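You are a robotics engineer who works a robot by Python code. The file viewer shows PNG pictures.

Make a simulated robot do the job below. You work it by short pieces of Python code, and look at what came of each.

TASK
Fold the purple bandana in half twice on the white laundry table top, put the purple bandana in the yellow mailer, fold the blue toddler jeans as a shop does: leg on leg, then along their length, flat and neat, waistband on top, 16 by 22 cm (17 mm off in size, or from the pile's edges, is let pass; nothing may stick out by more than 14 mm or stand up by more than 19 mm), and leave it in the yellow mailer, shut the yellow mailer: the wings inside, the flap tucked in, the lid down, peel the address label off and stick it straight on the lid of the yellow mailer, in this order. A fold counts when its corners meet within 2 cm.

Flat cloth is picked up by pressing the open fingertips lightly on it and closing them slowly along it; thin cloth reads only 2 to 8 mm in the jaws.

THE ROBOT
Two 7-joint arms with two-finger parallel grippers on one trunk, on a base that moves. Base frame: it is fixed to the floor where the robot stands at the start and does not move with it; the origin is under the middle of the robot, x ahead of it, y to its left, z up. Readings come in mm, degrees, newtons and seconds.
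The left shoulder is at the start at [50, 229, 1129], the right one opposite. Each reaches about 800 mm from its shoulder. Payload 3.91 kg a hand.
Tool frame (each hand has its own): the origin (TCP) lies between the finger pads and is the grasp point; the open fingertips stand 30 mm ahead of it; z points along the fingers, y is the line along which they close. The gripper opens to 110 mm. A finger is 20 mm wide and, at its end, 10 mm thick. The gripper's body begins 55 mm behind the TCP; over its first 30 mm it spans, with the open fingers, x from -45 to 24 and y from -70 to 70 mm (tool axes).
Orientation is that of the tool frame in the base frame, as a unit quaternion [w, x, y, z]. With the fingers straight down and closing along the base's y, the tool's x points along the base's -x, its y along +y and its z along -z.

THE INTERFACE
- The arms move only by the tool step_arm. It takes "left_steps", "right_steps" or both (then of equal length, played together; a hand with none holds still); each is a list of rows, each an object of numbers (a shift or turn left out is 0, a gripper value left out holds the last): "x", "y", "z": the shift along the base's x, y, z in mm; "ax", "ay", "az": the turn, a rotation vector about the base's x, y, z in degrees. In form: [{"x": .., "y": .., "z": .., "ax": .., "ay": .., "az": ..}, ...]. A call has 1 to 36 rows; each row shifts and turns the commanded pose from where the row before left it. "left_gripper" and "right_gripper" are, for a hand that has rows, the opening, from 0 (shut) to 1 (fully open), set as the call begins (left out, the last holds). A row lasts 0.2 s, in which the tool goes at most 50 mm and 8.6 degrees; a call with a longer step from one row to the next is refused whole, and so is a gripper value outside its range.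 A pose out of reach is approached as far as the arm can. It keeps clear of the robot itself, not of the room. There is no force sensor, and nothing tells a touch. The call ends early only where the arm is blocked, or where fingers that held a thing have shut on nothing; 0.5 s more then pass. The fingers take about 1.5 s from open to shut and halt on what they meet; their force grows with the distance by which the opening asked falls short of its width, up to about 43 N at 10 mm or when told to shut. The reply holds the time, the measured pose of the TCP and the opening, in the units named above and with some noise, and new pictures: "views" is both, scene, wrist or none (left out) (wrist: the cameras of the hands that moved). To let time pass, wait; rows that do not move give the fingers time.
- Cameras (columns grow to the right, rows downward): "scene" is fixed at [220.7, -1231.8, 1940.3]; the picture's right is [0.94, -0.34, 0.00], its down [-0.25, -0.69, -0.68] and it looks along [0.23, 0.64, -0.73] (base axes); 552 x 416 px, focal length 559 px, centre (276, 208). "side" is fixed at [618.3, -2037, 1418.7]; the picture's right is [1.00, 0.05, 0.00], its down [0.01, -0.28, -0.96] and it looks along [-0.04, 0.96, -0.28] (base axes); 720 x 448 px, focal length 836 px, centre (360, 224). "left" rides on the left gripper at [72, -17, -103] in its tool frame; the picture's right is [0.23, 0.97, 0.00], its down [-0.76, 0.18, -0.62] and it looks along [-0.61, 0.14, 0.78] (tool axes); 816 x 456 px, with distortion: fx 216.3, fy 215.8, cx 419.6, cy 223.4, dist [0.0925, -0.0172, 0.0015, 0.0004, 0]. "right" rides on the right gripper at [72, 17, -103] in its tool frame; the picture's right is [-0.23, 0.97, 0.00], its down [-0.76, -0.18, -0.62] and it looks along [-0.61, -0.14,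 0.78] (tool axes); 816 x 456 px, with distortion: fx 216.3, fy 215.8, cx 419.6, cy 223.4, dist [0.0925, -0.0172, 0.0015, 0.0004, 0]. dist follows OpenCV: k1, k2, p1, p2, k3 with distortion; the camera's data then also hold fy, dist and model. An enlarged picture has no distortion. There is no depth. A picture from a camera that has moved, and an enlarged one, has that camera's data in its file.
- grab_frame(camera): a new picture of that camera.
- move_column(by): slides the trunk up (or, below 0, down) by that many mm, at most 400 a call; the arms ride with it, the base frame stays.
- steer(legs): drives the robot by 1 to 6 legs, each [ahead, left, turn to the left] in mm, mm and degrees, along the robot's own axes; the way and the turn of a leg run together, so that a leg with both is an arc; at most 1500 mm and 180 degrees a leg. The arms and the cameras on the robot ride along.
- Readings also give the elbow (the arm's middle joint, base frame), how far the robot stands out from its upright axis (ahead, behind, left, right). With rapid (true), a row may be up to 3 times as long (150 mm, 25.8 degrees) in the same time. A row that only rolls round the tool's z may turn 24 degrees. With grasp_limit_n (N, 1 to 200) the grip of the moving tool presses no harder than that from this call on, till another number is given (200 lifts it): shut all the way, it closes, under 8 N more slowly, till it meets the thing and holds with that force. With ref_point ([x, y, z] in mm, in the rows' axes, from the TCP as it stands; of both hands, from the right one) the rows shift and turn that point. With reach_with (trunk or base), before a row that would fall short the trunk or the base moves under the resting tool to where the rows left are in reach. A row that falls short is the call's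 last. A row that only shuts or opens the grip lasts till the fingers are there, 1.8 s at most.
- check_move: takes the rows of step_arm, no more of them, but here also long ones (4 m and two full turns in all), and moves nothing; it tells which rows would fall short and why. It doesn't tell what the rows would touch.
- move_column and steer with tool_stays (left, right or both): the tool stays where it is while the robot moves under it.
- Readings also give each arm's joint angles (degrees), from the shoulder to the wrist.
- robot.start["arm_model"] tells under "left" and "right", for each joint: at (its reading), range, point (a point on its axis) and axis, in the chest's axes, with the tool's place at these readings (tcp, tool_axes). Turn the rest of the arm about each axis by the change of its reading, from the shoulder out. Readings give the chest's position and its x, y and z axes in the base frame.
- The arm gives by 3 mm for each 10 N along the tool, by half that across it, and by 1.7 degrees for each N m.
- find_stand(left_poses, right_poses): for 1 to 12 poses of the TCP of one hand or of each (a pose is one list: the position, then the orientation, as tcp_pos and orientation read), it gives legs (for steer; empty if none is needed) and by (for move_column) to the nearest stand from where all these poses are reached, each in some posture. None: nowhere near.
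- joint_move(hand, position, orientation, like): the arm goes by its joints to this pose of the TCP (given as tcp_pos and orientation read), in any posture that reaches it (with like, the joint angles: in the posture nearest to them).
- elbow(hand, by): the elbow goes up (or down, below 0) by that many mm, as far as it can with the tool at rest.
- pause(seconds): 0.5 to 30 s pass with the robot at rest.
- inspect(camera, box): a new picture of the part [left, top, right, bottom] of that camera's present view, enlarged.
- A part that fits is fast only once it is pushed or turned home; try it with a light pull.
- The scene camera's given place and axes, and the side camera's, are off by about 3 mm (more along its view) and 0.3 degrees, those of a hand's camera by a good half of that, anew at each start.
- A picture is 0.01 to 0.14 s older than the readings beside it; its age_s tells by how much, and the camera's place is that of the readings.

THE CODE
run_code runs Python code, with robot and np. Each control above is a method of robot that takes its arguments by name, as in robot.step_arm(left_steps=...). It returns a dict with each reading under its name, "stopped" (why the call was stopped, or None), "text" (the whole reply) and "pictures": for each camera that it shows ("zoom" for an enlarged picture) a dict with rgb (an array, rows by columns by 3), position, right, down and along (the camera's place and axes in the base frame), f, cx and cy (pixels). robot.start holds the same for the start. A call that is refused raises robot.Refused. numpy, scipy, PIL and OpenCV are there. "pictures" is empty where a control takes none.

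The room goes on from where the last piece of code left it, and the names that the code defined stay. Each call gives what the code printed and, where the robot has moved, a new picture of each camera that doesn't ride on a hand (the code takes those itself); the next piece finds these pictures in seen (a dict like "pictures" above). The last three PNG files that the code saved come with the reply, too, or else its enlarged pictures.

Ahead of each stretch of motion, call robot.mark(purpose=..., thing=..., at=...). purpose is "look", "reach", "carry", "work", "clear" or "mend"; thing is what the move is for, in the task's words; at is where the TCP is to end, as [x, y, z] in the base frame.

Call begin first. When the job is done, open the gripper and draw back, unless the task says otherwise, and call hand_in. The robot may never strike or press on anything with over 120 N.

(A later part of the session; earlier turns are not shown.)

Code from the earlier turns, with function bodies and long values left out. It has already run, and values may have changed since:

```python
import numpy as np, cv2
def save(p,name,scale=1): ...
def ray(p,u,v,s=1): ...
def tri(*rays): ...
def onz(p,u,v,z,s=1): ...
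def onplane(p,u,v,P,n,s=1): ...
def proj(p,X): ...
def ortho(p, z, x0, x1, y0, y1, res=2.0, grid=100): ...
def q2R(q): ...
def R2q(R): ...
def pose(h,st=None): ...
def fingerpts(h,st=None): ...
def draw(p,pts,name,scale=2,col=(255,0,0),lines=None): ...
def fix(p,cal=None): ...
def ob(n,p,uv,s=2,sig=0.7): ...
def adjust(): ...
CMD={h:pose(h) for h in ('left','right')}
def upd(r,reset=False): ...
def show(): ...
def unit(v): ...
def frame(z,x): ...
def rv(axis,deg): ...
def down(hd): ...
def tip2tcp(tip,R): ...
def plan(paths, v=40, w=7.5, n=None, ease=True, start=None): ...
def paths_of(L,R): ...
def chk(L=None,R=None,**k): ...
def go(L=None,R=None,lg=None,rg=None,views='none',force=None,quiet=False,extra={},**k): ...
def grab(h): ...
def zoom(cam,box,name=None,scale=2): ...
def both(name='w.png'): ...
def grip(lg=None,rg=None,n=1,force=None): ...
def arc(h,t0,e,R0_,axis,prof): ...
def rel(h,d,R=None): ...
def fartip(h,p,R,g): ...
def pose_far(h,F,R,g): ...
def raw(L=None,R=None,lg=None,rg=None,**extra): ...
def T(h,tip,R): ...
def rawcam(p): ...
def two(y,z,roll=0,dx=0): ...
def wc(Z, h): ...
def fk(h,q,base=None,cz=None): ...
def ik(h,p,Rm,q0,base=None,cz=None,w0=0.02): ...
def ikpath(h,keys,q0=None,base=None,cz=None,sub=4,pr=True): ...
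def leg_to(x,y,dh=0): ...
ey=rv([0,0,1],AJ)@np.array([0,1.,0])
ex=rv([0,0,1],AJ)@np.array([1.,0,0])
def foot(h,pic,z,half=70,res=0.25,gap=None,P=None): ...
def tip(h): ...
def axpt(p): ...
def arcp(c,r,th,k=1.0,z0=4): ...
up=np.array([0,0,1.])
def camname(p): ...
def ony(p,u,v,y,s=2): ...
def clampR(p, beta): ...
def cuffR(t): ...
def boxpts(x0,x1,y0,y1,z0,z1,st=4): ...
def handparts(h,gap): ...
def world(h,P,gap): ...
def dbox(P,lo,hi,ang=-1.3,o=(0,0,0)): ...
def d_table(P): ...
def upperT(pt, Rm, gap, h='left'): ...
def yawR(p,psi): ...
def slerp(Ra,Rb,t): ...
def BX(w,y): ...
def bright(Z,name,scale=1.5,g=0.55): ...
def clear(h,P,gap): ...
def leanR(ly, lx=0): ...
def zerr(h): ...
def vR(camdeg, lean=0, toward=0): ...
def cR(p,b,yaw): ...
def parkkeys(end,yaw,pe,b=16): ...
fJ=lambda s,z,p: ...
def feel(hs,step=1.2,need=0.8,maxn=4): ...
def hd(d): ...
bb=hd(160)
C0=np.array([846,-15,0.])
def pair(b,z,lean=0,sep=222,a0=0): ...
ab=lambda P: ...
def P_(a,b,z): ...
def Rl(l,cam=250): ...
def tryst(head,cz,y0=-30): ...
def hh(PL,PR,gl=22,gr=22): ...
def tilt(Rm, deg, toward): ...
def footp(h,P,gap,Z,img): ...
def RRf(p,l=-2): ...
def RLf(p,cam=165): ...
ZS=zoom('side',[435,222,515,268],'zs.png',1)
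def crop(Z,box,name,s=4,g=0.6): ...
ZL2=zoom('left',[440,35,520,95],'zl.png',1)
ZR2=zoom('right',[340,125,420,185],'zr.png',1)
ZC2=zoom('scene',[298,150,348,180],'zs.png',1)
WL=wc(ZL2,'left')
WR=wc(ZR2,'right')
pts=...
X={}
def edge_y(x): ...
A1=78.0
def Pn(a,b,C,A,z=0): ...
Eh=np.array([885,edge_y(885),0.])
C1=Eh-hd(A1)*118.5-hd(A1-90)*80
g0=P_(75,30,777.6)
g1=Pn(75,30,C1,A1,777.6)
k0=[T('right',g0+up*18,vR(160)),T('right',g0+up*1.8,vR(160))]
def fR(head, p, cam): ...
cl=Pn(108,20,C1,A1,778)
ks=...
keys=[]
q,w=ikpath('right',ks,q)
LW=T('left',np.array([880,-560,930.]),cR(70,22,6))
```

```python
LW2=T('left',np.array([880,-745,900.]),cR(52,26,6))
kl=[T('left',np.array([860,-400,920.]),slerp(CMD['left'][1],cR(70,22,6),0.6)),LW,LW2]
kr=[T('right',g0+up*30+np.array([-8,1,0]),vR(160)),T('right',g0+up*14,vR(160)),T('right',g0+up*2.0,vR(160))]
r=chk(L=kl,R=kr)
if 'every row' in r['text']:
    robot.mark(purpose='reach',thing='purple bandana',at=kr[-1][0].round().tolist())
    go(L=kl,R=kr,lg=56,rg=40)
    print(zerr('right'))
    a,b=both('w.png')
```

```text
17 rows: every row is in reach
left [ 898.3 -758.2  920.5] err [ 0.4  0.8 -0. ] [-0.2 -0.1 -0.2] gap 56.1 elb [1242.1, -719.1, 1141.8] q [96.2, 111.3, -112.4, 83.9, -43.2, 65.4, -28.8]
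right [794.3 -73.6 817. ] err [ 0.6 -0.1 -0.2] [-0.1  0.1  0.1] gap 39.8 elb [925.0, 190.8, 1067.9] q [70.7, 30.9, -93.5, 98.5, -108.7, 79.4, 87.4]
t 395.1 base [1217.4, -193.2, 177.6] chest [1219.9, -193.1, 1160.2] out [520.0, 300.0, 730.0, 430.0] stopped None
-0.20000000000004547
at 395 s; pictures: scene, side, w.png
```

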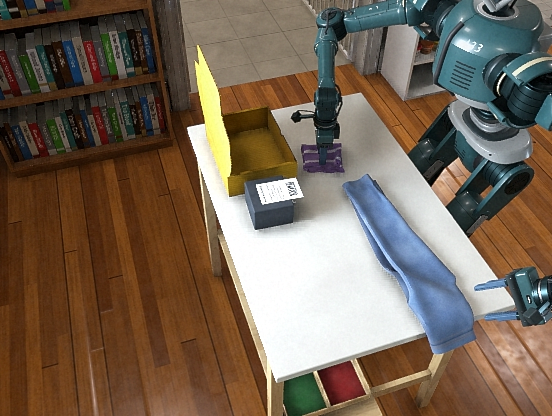

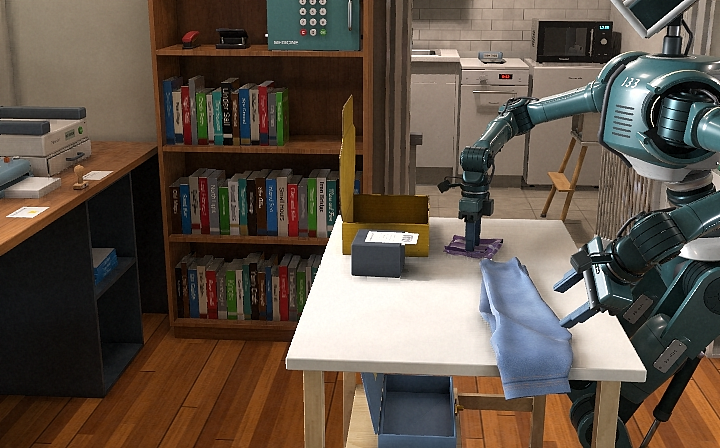

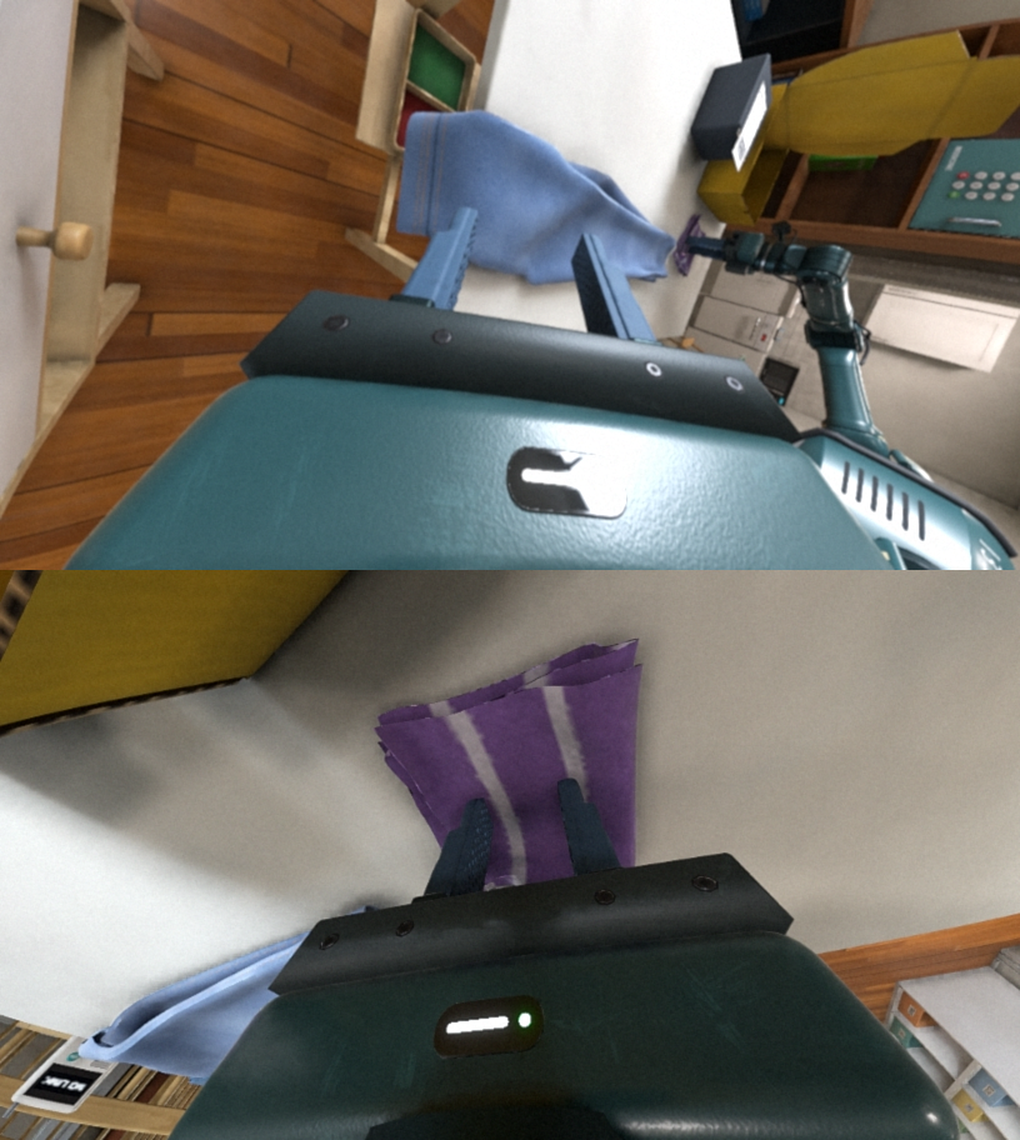

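```python
robot.mark(purpose='carry',thing='purple bandana',at=keys[-1][0].round().tolist())
go(R=[T('right',g0,vR(160))],quiet=True); print(zerr('right'))
if zerr('right')>0.6:
    Zb=zoom('right',[280,40,560,260],'zb.png',1)
    keys=[T('right',g0+(g1-g0)*s+ex*12*np.sin(np.pi*s),vR(160+(A1+110)*s)) for s in np.linspace(0,1,17)[1:]]
    go(R=keys,v=70,w=38)
    print(zerr('right'))
    Za=zoom('right',[280,40,560,260],'za.png',1)
```

```text
0.2999999999999545
at 395 s; pictures: scene, side
```

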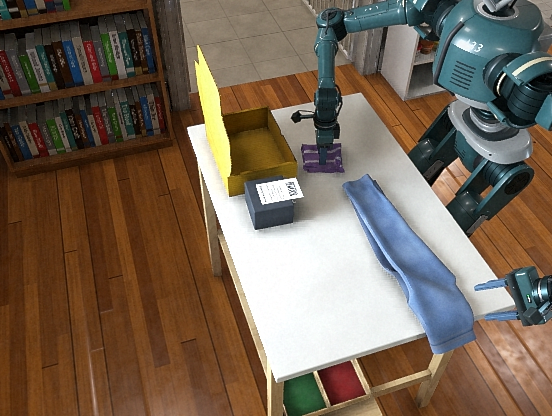

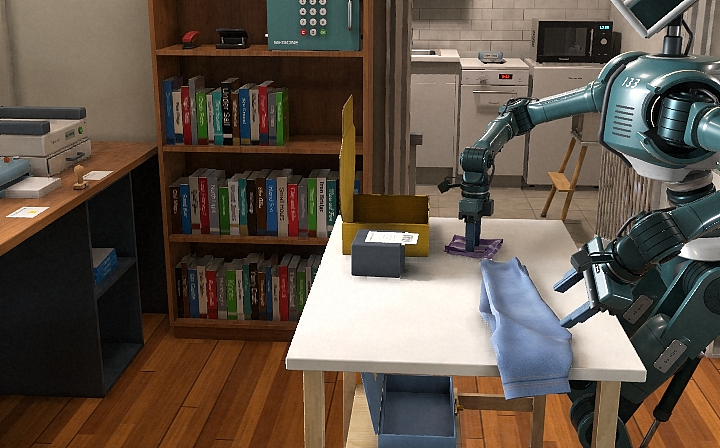

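```python
dz=-1.0*up
go(R=[T('right',g0+dz,vR(160))],quiet=True); print(zerr('right'))
if zerr('right')>0.5:
    Zb=zoom('right',[280,40,560,260],'zb.png',1)
    keys=[T('right',g0+dz+(g1-g0)*s+ex*12*np.sin(np.pi*s),vR(160+(A1+110)*s)) for s in np.linspace(0,1,17)[1:]]
    go(R=keys,v=70,w=38)
    print(zerr('right'))
    Za=zoom('right',[280,40,560,260],'za.png',1)
```

```text
1.1999999999999318
left [ 898.5 -758.5  920.2] err [ 0.6  0.5 -0.3] [-0.2 -0.1 -0.1] gap 56.1 elb [1243.0, -719.1, 1141.0] q [96.0, 111.4, -112.0, 84.1, -43.4, 65.4, -28.4]
right [828.8 168.8 815.7] err [ 0.3 -0.5  1.5] [-0.4 -0.1 -0.2] gap 39.8 elb [1052.9, 321.0, 1136.9] q [83.8, 66.8, -111.2, 104.6, -99.6, 64.6, -129.9]
t 401.0 base [1217.4, -193.2, 177.6] chest [1219.8, -193.3, 1158.7] out [450.0, 300.0, 730.0, 570.0] stopped None
1.5
at 401 s; pictures: scene, side, zb.png, za.png
```

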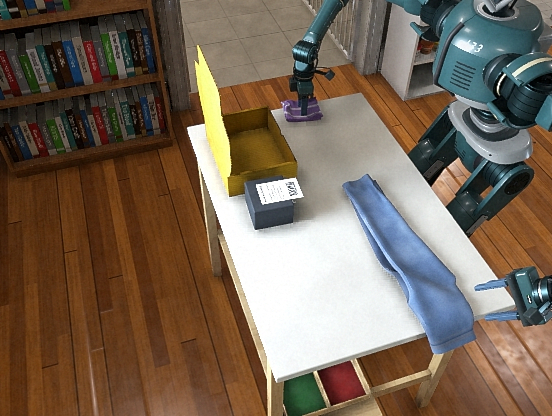

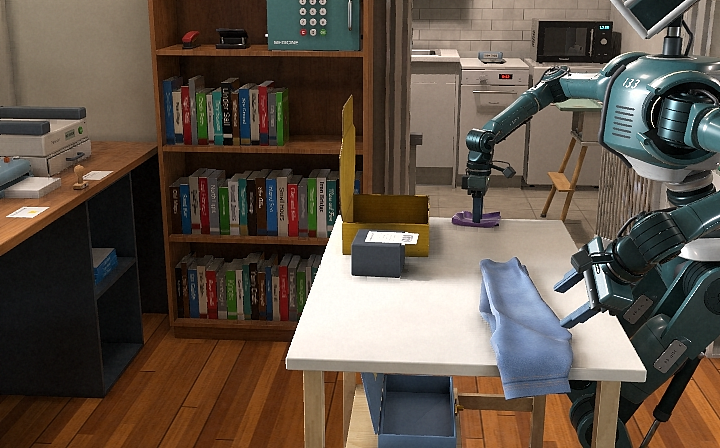

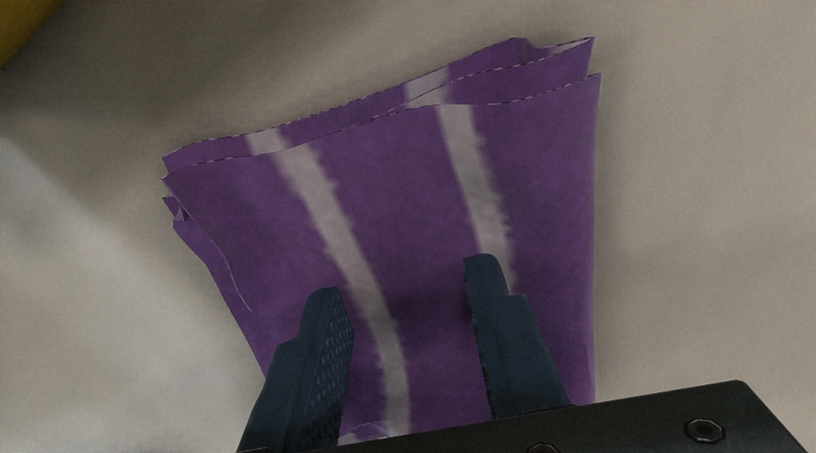

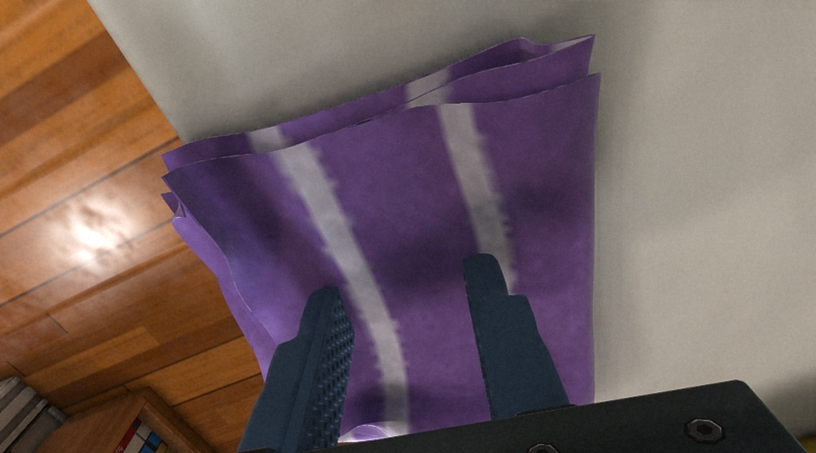

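```python
def ab1(P): 
    d=np.array(P,float)-C1; return (round(float(d@hd(A1)),1),round(float(d@hd(A1-90)),1),round(float(P[2]),1))
W=wc(Za,'right')
for uv in [(88,0),(135,72),(183,144)]:
    p=onz(W,*uv,777.6); print(p,ab1(p),edge_y(p[0]))
for n,uv,z in [('P2',(162,157),779),('Q1',(162,177),792),('Q2',(162,194),778)]:
    p=onz(W,*uv,z); print(n,p,ab1(p))
Zq=zoom('right',[270,70,370,160],'zq.png',1); bright(Zq,'zq.png',1.5,0.6)
Zs=zoom('side',[440,195,520,240],'zs.png',1); bright(Zs,'zs.png',1.5,0.6)
Zc=zoom('scene',[270,85,340,135],'zc.png',1); bright(Zc,'zc.png',2,0.6)
```

```text
[927.1 197.7 777.6] (125.2, 121.6, 777.6) 198.61837398373984
[912.4 198.4 777.6] (122.8, 107.1, 777.6) 199.02471544715448
[895.  199.1 777.6] (119.9, 89.9, 777.6) 199.50569105691056
P2 [894.9 205.7 779. ] (126.3, 88.5, 779.0)
Q1 [891.4 202.  792. ] (122.0, 85.8, 792.0)
Q2 [887.5 213.3 778. ] (132.2, 79.6, 778.0)
at 401 s; pictures: zq.png, zs.png, zc.png
```

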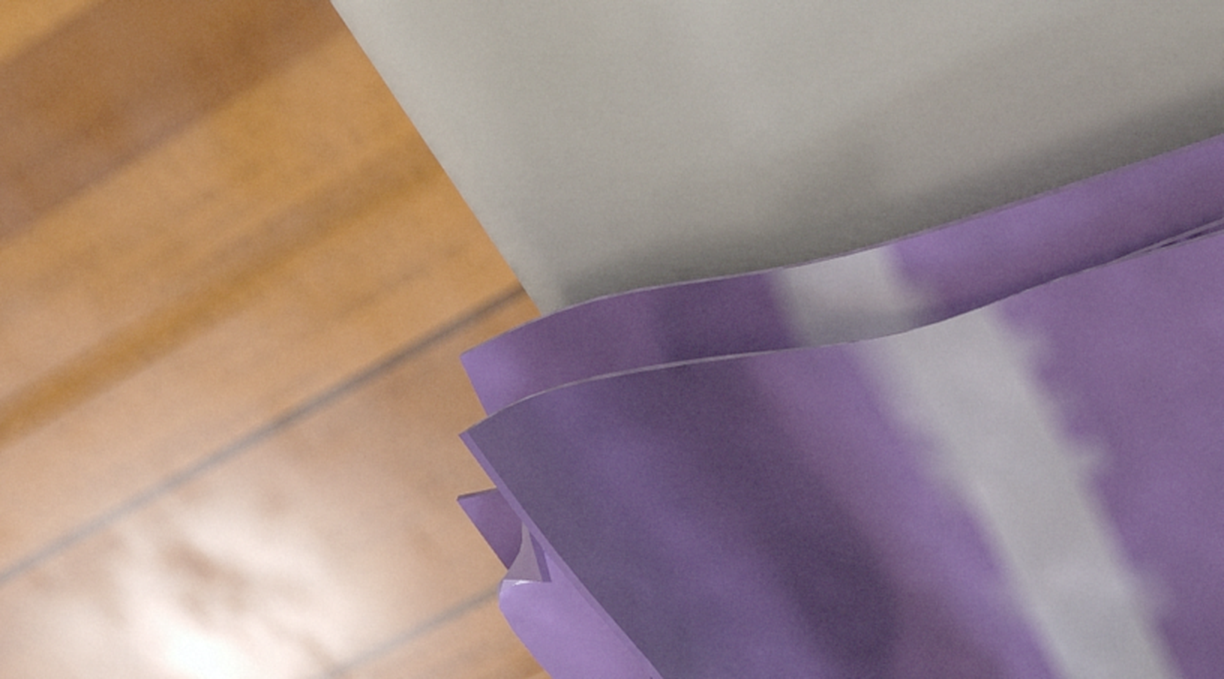

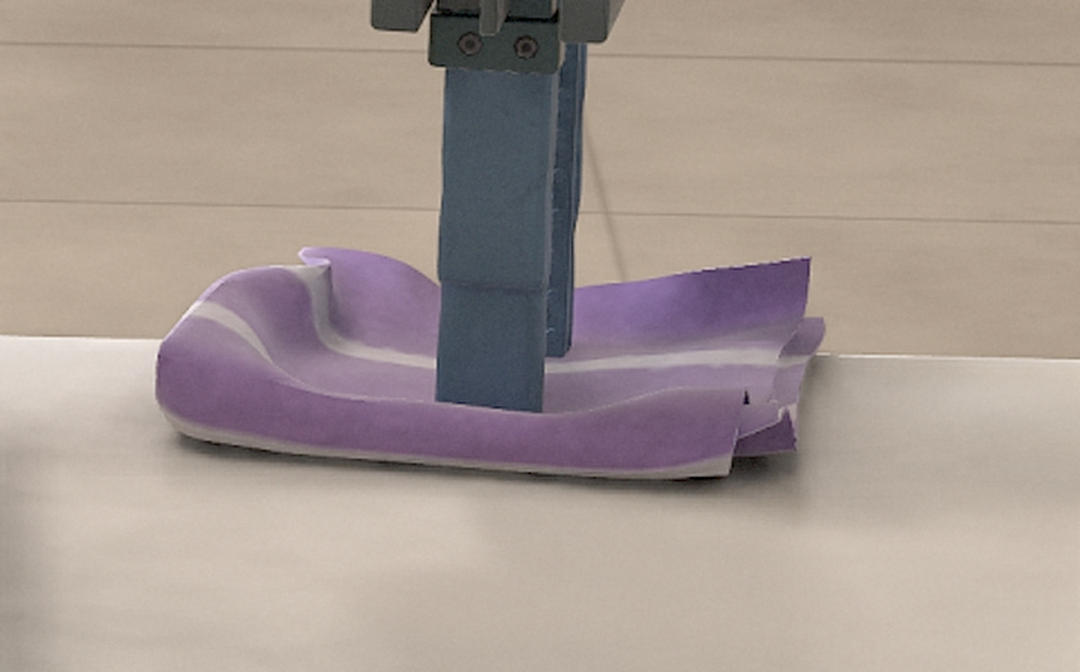

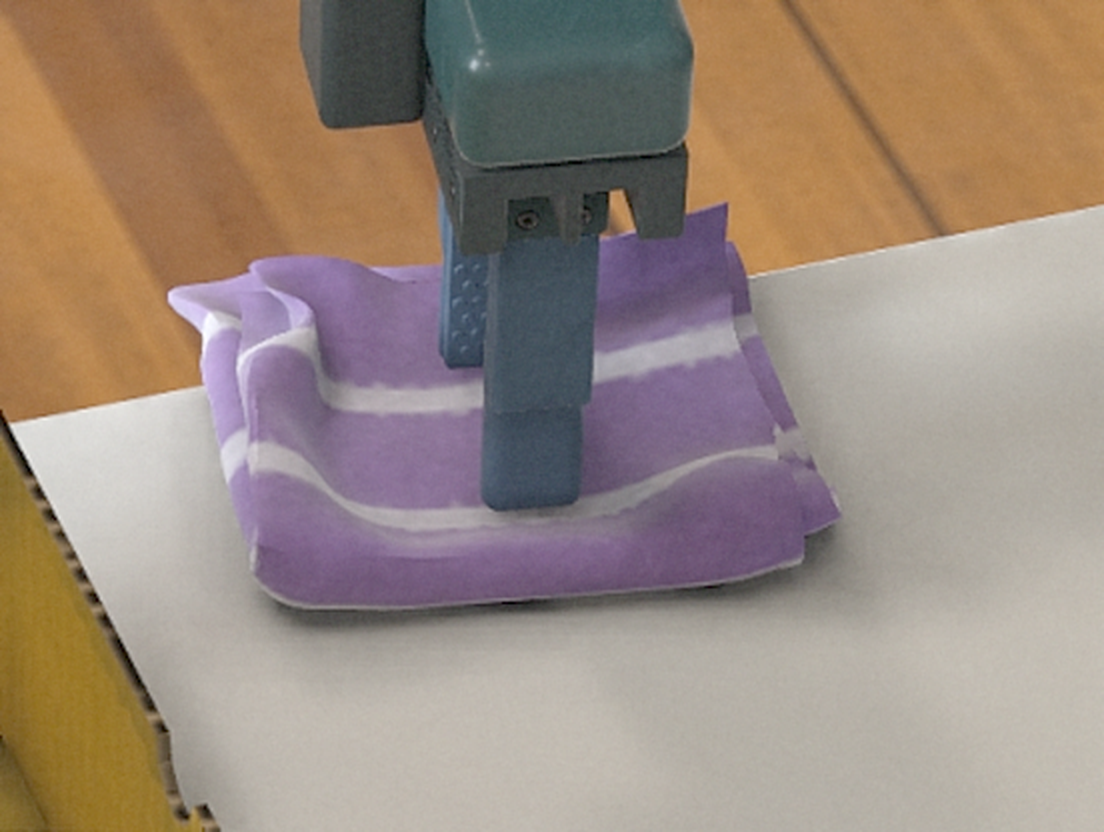

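```python
WL=wc(ZL2,'left'); WR=wc(ZR2,'right')
# edge curve of the top layer in both earlier pictures, matched by ray distance
cR_=np.array([(414,322),(450,299),(500,278),(560,264),(640,251),(720,241),(800,231),(880,213),(960,191)],float)
cRi=np.array([cR_[i]+(cR_[i+1]-cR_[i])*t for i in range(len(cR_)-1) for t in np.linspace(0,1,20,endpoint=False)])
for l in [(645,107),(642,150),(638,190),(690,226),(810,305),(890,365),(1030,405)]:
    o,d=ray(WL,*l,1.5); t=(84.0-(o-C0)@bb)/(d@bb); print(l,ab(o+d*t))
for r_ in cR_:
    o,d=ray(WR,*r_,1.5); t=(84.5-(o-C0)@bb)/(d@bb) ; print(r_,ab(onz(WR,*r_,779.5,1.5)))
Wq=wc(Zq,'right')
p,e=tri(ray(Wq,460,433,1.5),ray(Zs,811,257,1.5),ray(Zc,727,203,2)); print('Q1',p,e,ab1(p))
p,e=tri(ray(Wq,461,355,1.5),ray(Zs,823,318,1.5),ray(Zc,735,243,2)); print('P2',p,e,ab1(p))
p,e=tri(ray(Zs,805,320,1.5),ray(Zc,725,250,2)); print('hinge',p,e,ab1(p))
for uv in [(750,278),(1100,205),(15,423),(200,388)]: 
    p=onz(Zc,*uv,777.6,2); print(p,ab1(p))
```

```text
(645, 107) (125.8, 84.0, 790.3)
(642, 150) (123.3, 84.0, 784.9)
(638, 190) (120.9, 84.0, 779.6)
(690, 226) (115.3, 84.0, 777.4)
(810, 305) (102.0, 84.0, 772.6)
(890, 365) (91.8, 84.0, 768.1)
(1030, 405) (79.7, 84.0, 769.9)
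[414. 322.] (130.1, 82.0, 779.5)
[450. 299.] (126.9, 83.1, 779.5)
[500. 278.] (122.8, 83.8, 779.5)
[560. 264.] (118.1, 83.9, 779.5)
[640. 251.] (112.2, 83.5, 779.5)
[720. 241.] (106.3, 82.8, 779.5)
[800. 231.] (100.5, 82.3, 779.5)
[880. 213.] (94.6, 82.3, 779.5)
[960. 191.] (88.7, 82.5, 779.5)
Q1 [891.7 199.4 797.9] [0.6, 0.4, 0.9] (119.5, 86.6, 797.9)
P2 [895.4 203.1 784. ] [0.3, 0.3, 0.5] (123.9, 89.5, 784.0)
hinge [892.2 202.3 783.7] [0.4, 0.4] (122.5, 86.5, 783.7)
[897.5 199.  777.6] (120.3, 92.4, 777.6)
[980.5 197.9 777.6] (136.5, 173.8, 777.6)
[729.3 204.2 777.6] (90.4, -73.2, 777.6)
[770.9 202.4 777.6] (97.3, -32.2, 777.6)
at 401 s; pictures: none, as the robot has not moved
```

```python
robot.mark(purpose='carry',thing='purple bandana',at=(CMD['right'][0]+ey*3.5).round().tolist())
go(R=[rel('right',ey*3.5)],quiet=True); C1=C1+ey*3.5
pin=np.array([881.,186.,779.5])
kr=[rel('right',up*22),T('right',g1+(pin-g1)*0.3+up*42,vR(300)),T('right',g1+(pin-g1)*0.7+up*42,vR(235)),T('right',pin+up*24,vR(178.4))]
r=chk(R=kr,w=70)
if 'every row' in r['text']:
    robot.mark(purpose='mend',thing='purple bandana',at=kr[-1][0].round().tolist())
    go(R=kr[:1],quiet=True)
    go(R=kr[1:],rg=5,w=70)
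    Za=zoom('right',[300,110,520,300],'za.png',1); bright(Za,'za.png',1.5,0.6)
    Zs=zoom('side',[440,195,520,240],'zs.png',1); bright(Zs,'zs.png',1.5,0.6)
    Zc=zoom('scene',[270,85,340,135],'zc.png',1); bright(Zc,'zc.png',2,0.6)
```

```text
26 rows: every row is in reach
left [ 898.4 -758.3  920.3] err [ 0.5  0.7 -0.2] [-0.2 -0.1 -0.1] gap 56.1 elb [1243.1, -719.1, 1142.2] q [96.1, 111.4, -112.1, 84.1, -43.4, 65.3, -28.5]
right [883.2 187.8 840.7] err [ 0.7  0.1 -0.4] [ 0.1 -0.   0.1] gap 5.8 elb [1115.9, 341.0, 1143.1] q [82.5, 79.1, -107.3, 116.3, -102.9, 68.8, 39.0]
t 407.1 base [1217.4, -193.2, 177.6] chest [1219.6, -192.9, 1159.2] out [450.0, 300.0, 730.0, 590.0] stopped None
at 407 s; pictures: scene, side, za.png, zs.png, zc.png
```

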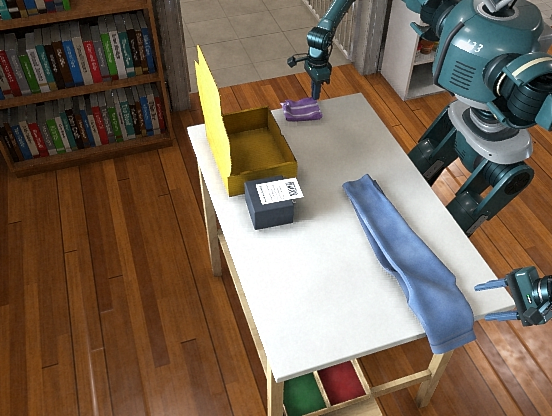

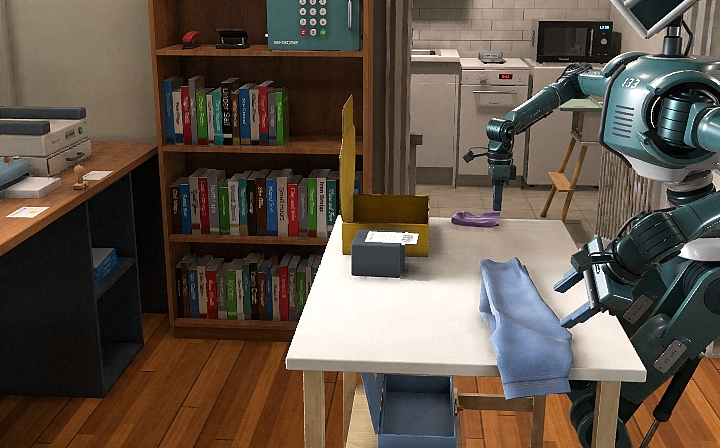

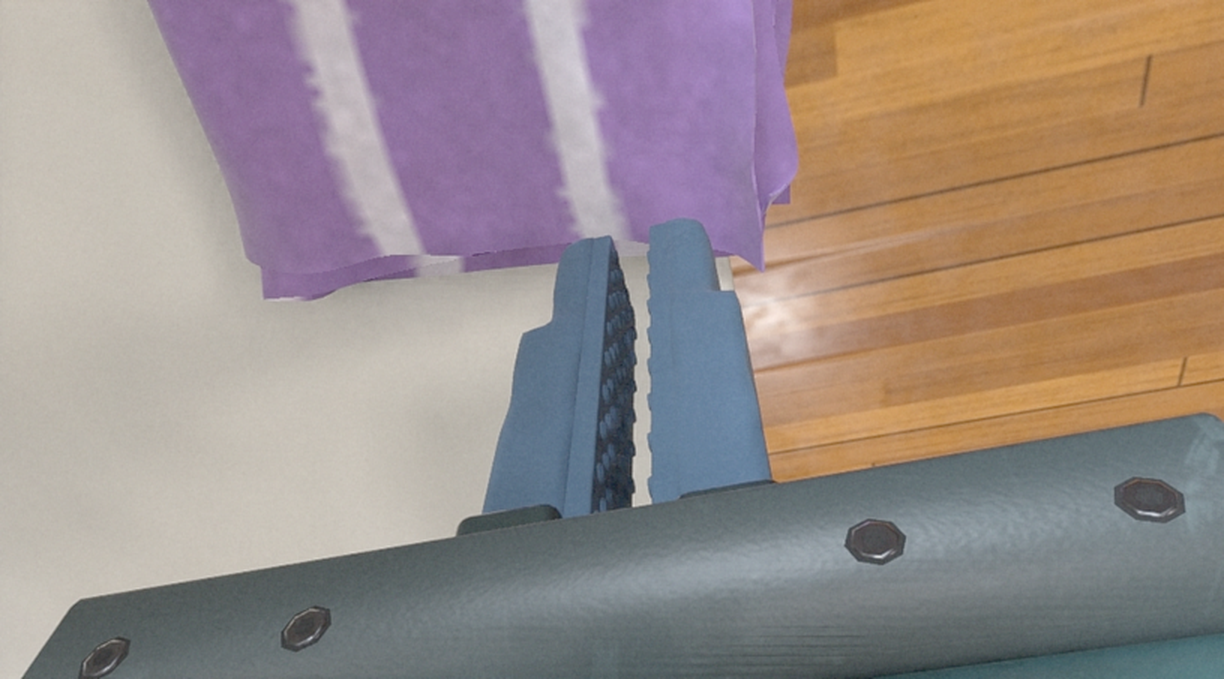

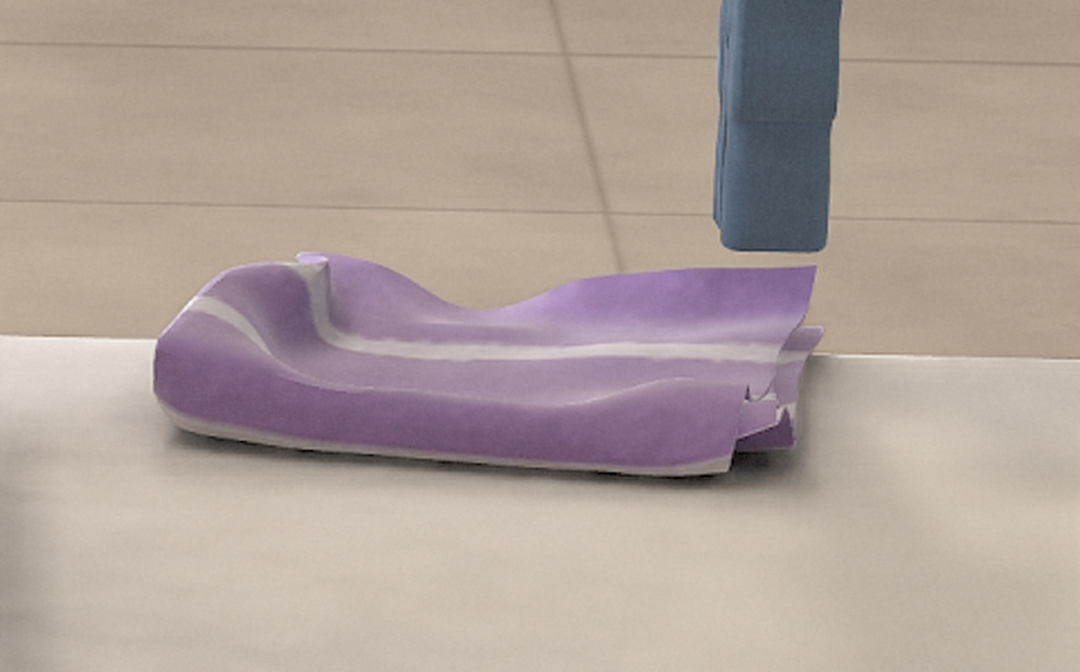

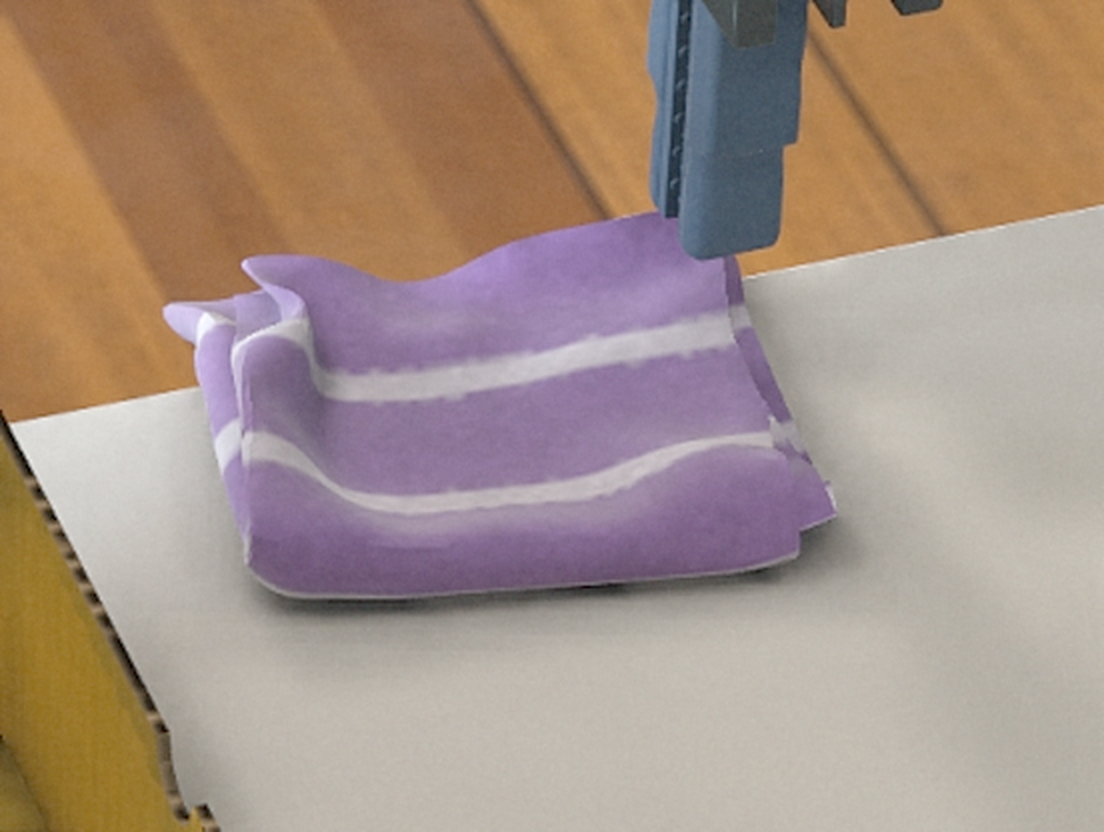

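```python
W=wc(Za,'right')
print('edge',onz(W,731,262,777.6,1.5),onz(W,733,285,777.6,1.5))
p,e=tri(ray(W,763,270,1.5),ray(Zs,816,266,1.5)); print('Q1',p,e,ab1(p))
for uv in [(752,150),(753,60),(750,10)]: print('hem',onz(W,*uv,792,1.5))
for n,uv,z in [('Q2',(789,204),778),('P1 edge',(797,168),781),('top edge',(715,250),784)]:
    p=onz(W,*uv,z,1.5); print(n,p,ab1(p))
# fingertips as the camera sees them against where they are told
p,Rm=pose('right'); t=p+30*Rm[:,2]
for s in (-1,1):
    for yy in (2.9,12.9):
        print(s,yy,proj(Za,np.array([t+Rm[:,0]*10+Rm[:,1]*s*yy]))*1.5)
print(tip('right'))
```

```text
edge [896.1 203.4 777.6] [902.1 202.7 777.6]
Q1 [893.2 209.7 792.2] [1.4, 1.4] (126.5, 86.6, 792.2)
hem [866.  211.8 792. ]
hem [850.3 214.7 792. ]
hem [842.3 215.5 792. ]
Q2 [885.3 218.1 778. ] (133.0, 77.1, 778.0)
P1 edge [876.5 220.5 781. ] (133.6, 68.0, 781.0)
top edge [888.8 200.7 784. ] (116.7, 84.2, 784.0)
-1 2.9 [[613.73215046 238.53870209]]
-1 12.9 [[562.20594432 249.66534526]]
1 2.9 [[644.07211938 231.98704549]]
1 12.9 [[697.18616844 220.51752123]]
[881.70077987 186.1599898  803.10005999]
at 407 s; pictures: none, as the robot has not moved
```

```python
Rv=vR(178.4); uo=hd(88.4)
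pe=np.array([883.,188.6,778.2])   # inner bottom edge of the pinning finger
def pinpose(gap,lean,dz=0):
    return T('right',pe+up*dz+gap/2*(np.cos(np.radians(lean))*uo-np.sin(np.radians(lean))*up),tilt(Rv,lean,88.4))
r=chk(R=[pinpose(5.8,-1.5,8),pinpose(5.8,-1.5),pinpose(23,0),pinpose(23,25)])
robot.mark(purpose='mend',thing='purple bandana',at=pinpose(23,25)[0].round().tolist())
go(R=[pinpose(5.8,-1.5,8),pinpose(5.8,-1.5)],v=60,quiet=True); print(zerr('right'))
if zerr('right')<0.5:
    pe[2]-=1.2; go(R=[pinpose(5.8,-1.5)],quiet=True); print(zerr('right'))
Za=zoom('right',[340,130,500,270],'za.png',1); bright(Za,'za.png',1.5,0.6)
Zs=zoom('side',[460,200,520,235],'zs.png',1); bright(Zs,'zs.png',1.2,0.6)
```

```text
6 rows: every row is in reach
0.03436710064045201
1.2343671006404975
at 409 s; pictures: scene, side, za.png, zs.png
```

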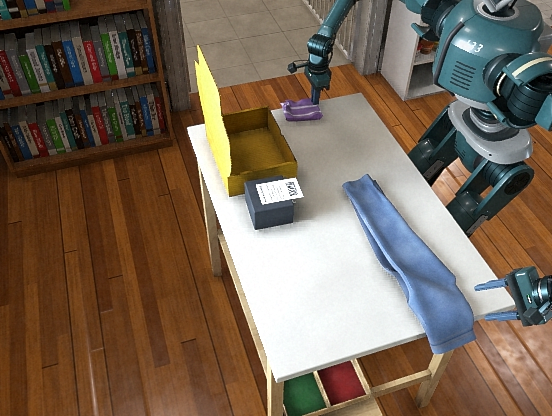

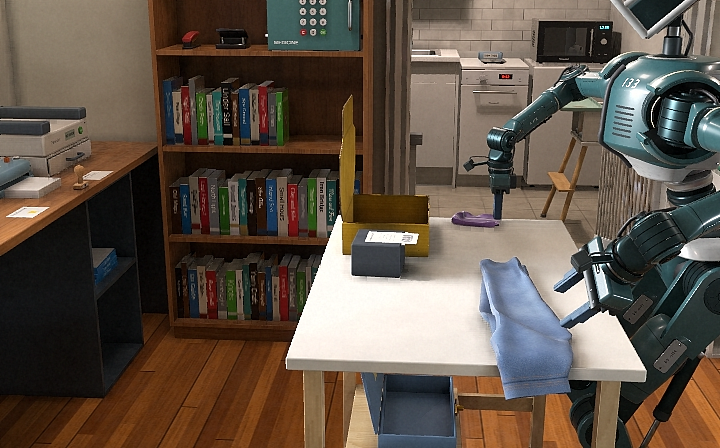

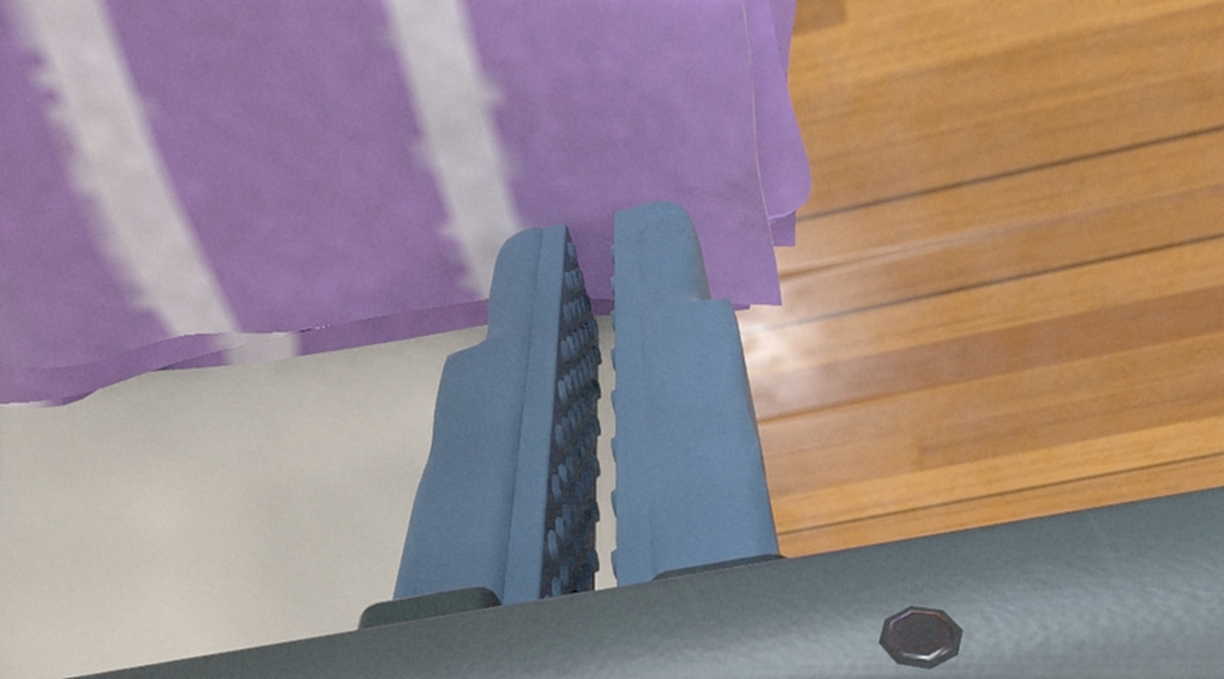

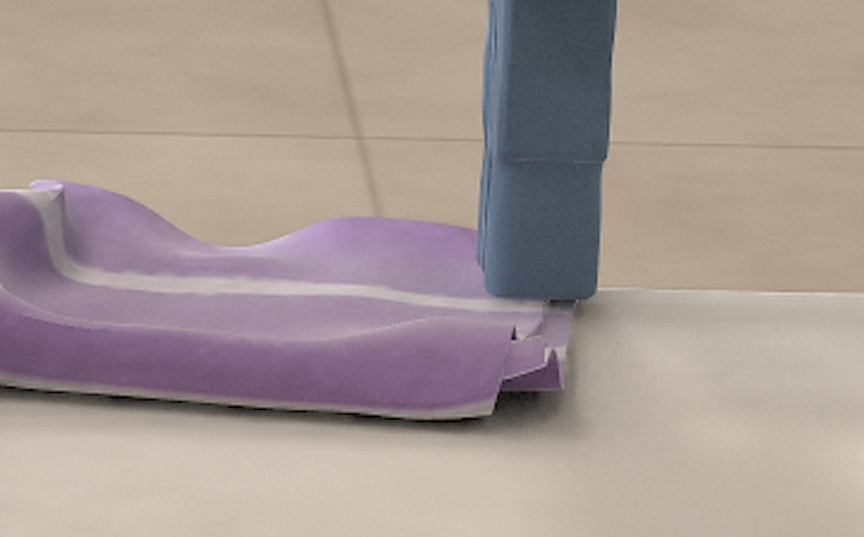

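```python
raw(R=[pinpose(23,-1.0),pinpose(23,4),pinpose(23,10),pinpose(23,16),pinpose(23,21),pinpose(23,25)],rg=23)
Za=zoom('right',[340,130,540,290],'za.png',1); bright(Za,'za.png',1.5,0.6)
Zs=zoom('side',[460,200,520,235],'zs.png',1); bright(Zs,'zs.png',1.2,0.6)
Zc=zoom('scene',[285,85,340,125],'zc.png',1); bright(Zc,'zc.png',2,0.6)
```

```text
left [ 898.5 -758.5  920.2] err [ 0.6  0.5 -0.3] [-0.2 -0.1 -0.1] gap 56.1 elb [1243.1, -719.1, 1142.2] q [96.1, 111.4, -112.2, 84.1, -43.4, 65.3, -28.5]
right [885.1 214.  808.1] err [-0.   0.6  1.2] [ 0.2  0.3 -0.1] gap 22.8 elb [1138.9, 345.0, 1138.1] q [73.6, 83.1, -105.7, 99.0, -68.4, 54.3, 1.1]
t 410.6 base [1217.4, -193.2, 177.6] chest [1219.9, -193.4, 1159.4] out [450.0, 300.0, 730.0, 590.0] stopped None
at 411 s; pictures: scene, side, za.png, zs.png, zc.png
```

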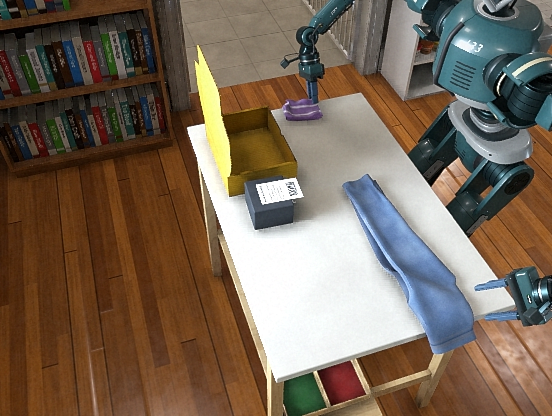

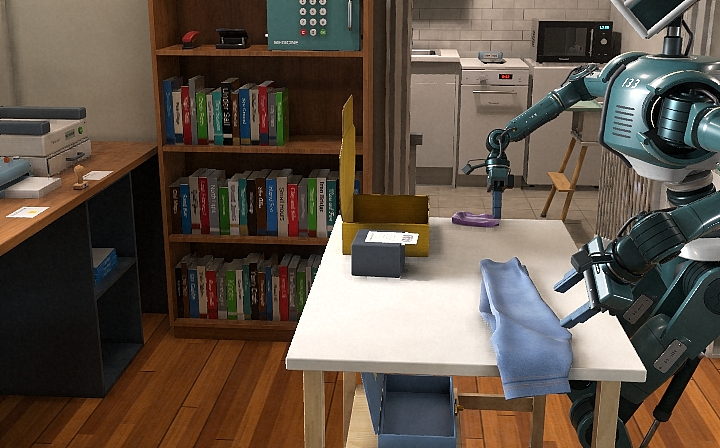

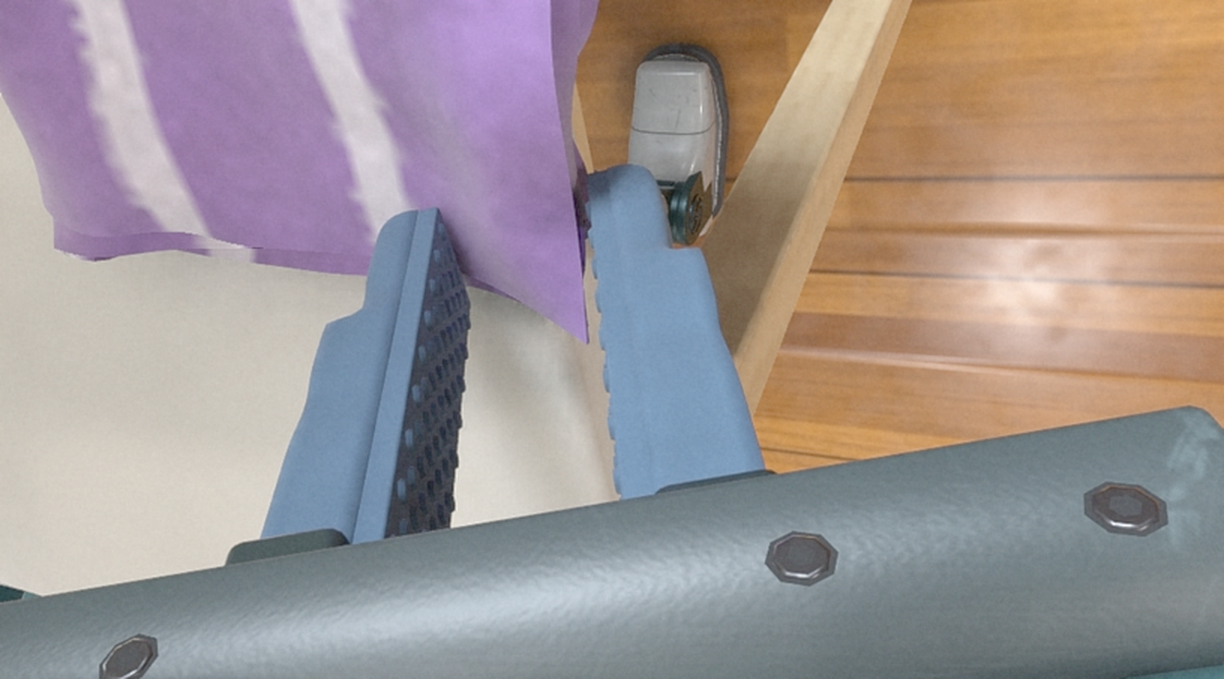

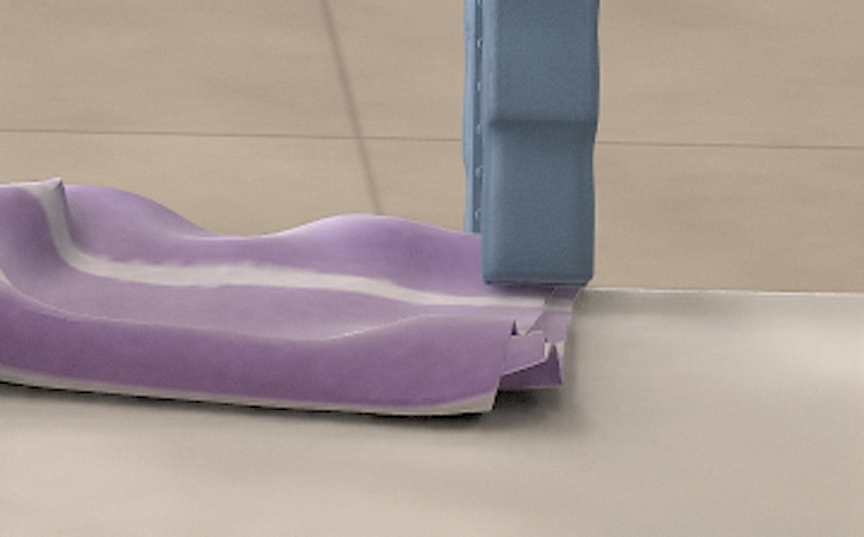

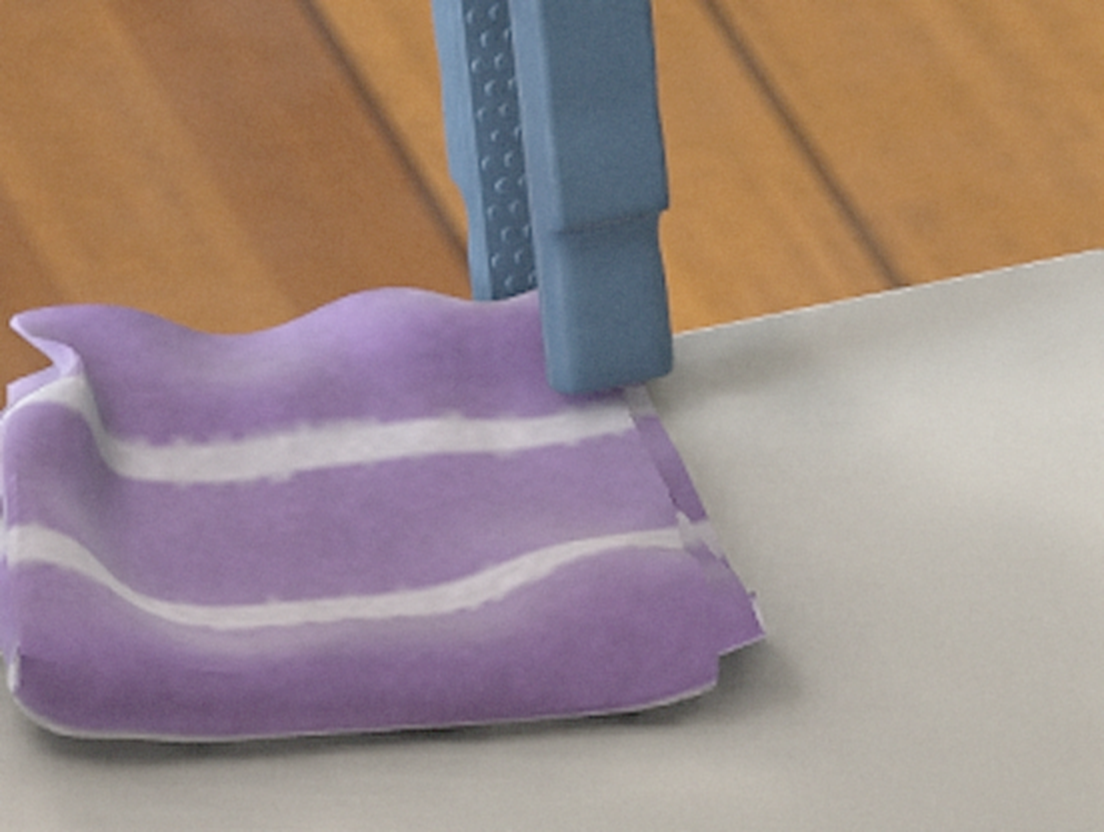

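```python
robot.mark(purpose='clear',thing='purple bandana',at=[860,250,850])
raw(R=[pinpose(44,25),pinpose(44,22,3)],rg=44)
Rc=fR(A1+180,50,-1)
kr=[pinpose(44,25,22),T('right',np.array([850,236,822.]),Rc)]
r=chk(R=kr)
go(R=kr)
Za=zoom('right',[300,60,580,330],'za.png',1); bright(Za,'za.png',1.5,0.6)
Zs=zoom('side',[440,195,520,240],'zs.png',1); bright(Zs,'zs.png',1.5,0.6)
Zc=zoom('scene',[270,85,340,135],'zc.png',1); bright(Zc,'zc.png',2,0.6)
```

```text
left [ 898.3 -758.3  920.4] err [ 0.4  0.7 -0.1] [-0.2 -0.1 -0.1] gap 56.1 elb [1243.1, -719.1, 1142.2] q [96.1, 111.4, -112.1, 84.1, -43.4, 65.3, -28.5]
right [885.8 222.1 806.5] err [ 0.4  0.2 -0.7] [-0.   0.  -0.2] gap 43.9 elb [1140.0, 344.9, 1139.2] q [73.9, 83.2, -105.6, 99.2, -72.0, 55.1, 3.6]
t 411.6 base [1217.4, -193.2, 177.6] chest [1219.7, -193.1, 1159.4] out [450.0, 300.0, 730.0, 590.0] stopped None
5 rows: every row is in reach
left [ 898.3 -758.3  920.4] err [ 0.4  0.7 -0.1] [-0.2 -0.1 -0.1] gap 56.1 elb [1243.1, -719.1, 1142.2] q [96.1, 111.4, -112.1, 84.1, -43.4, 65.3, -28.5]
right [855.3 257.2 852.4] err [-0.2  0.6 -0.2] [0.2 0.2 0.3] gap 43.9 elb [1144.1, 346.1, 1140.0] q [72.8, 84.1, -101.2, 84.2, -43.5, 62.7, -12.8]
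t 413.1 base [1217.4, -193.2, 177.6] chest [1219.7, -193.1, 1159.4] out [470.0, 300.0, 730.0, 610.0] stopped None
at 413 s; pictures: scene, side, za.png, zs.png, zc.png
```

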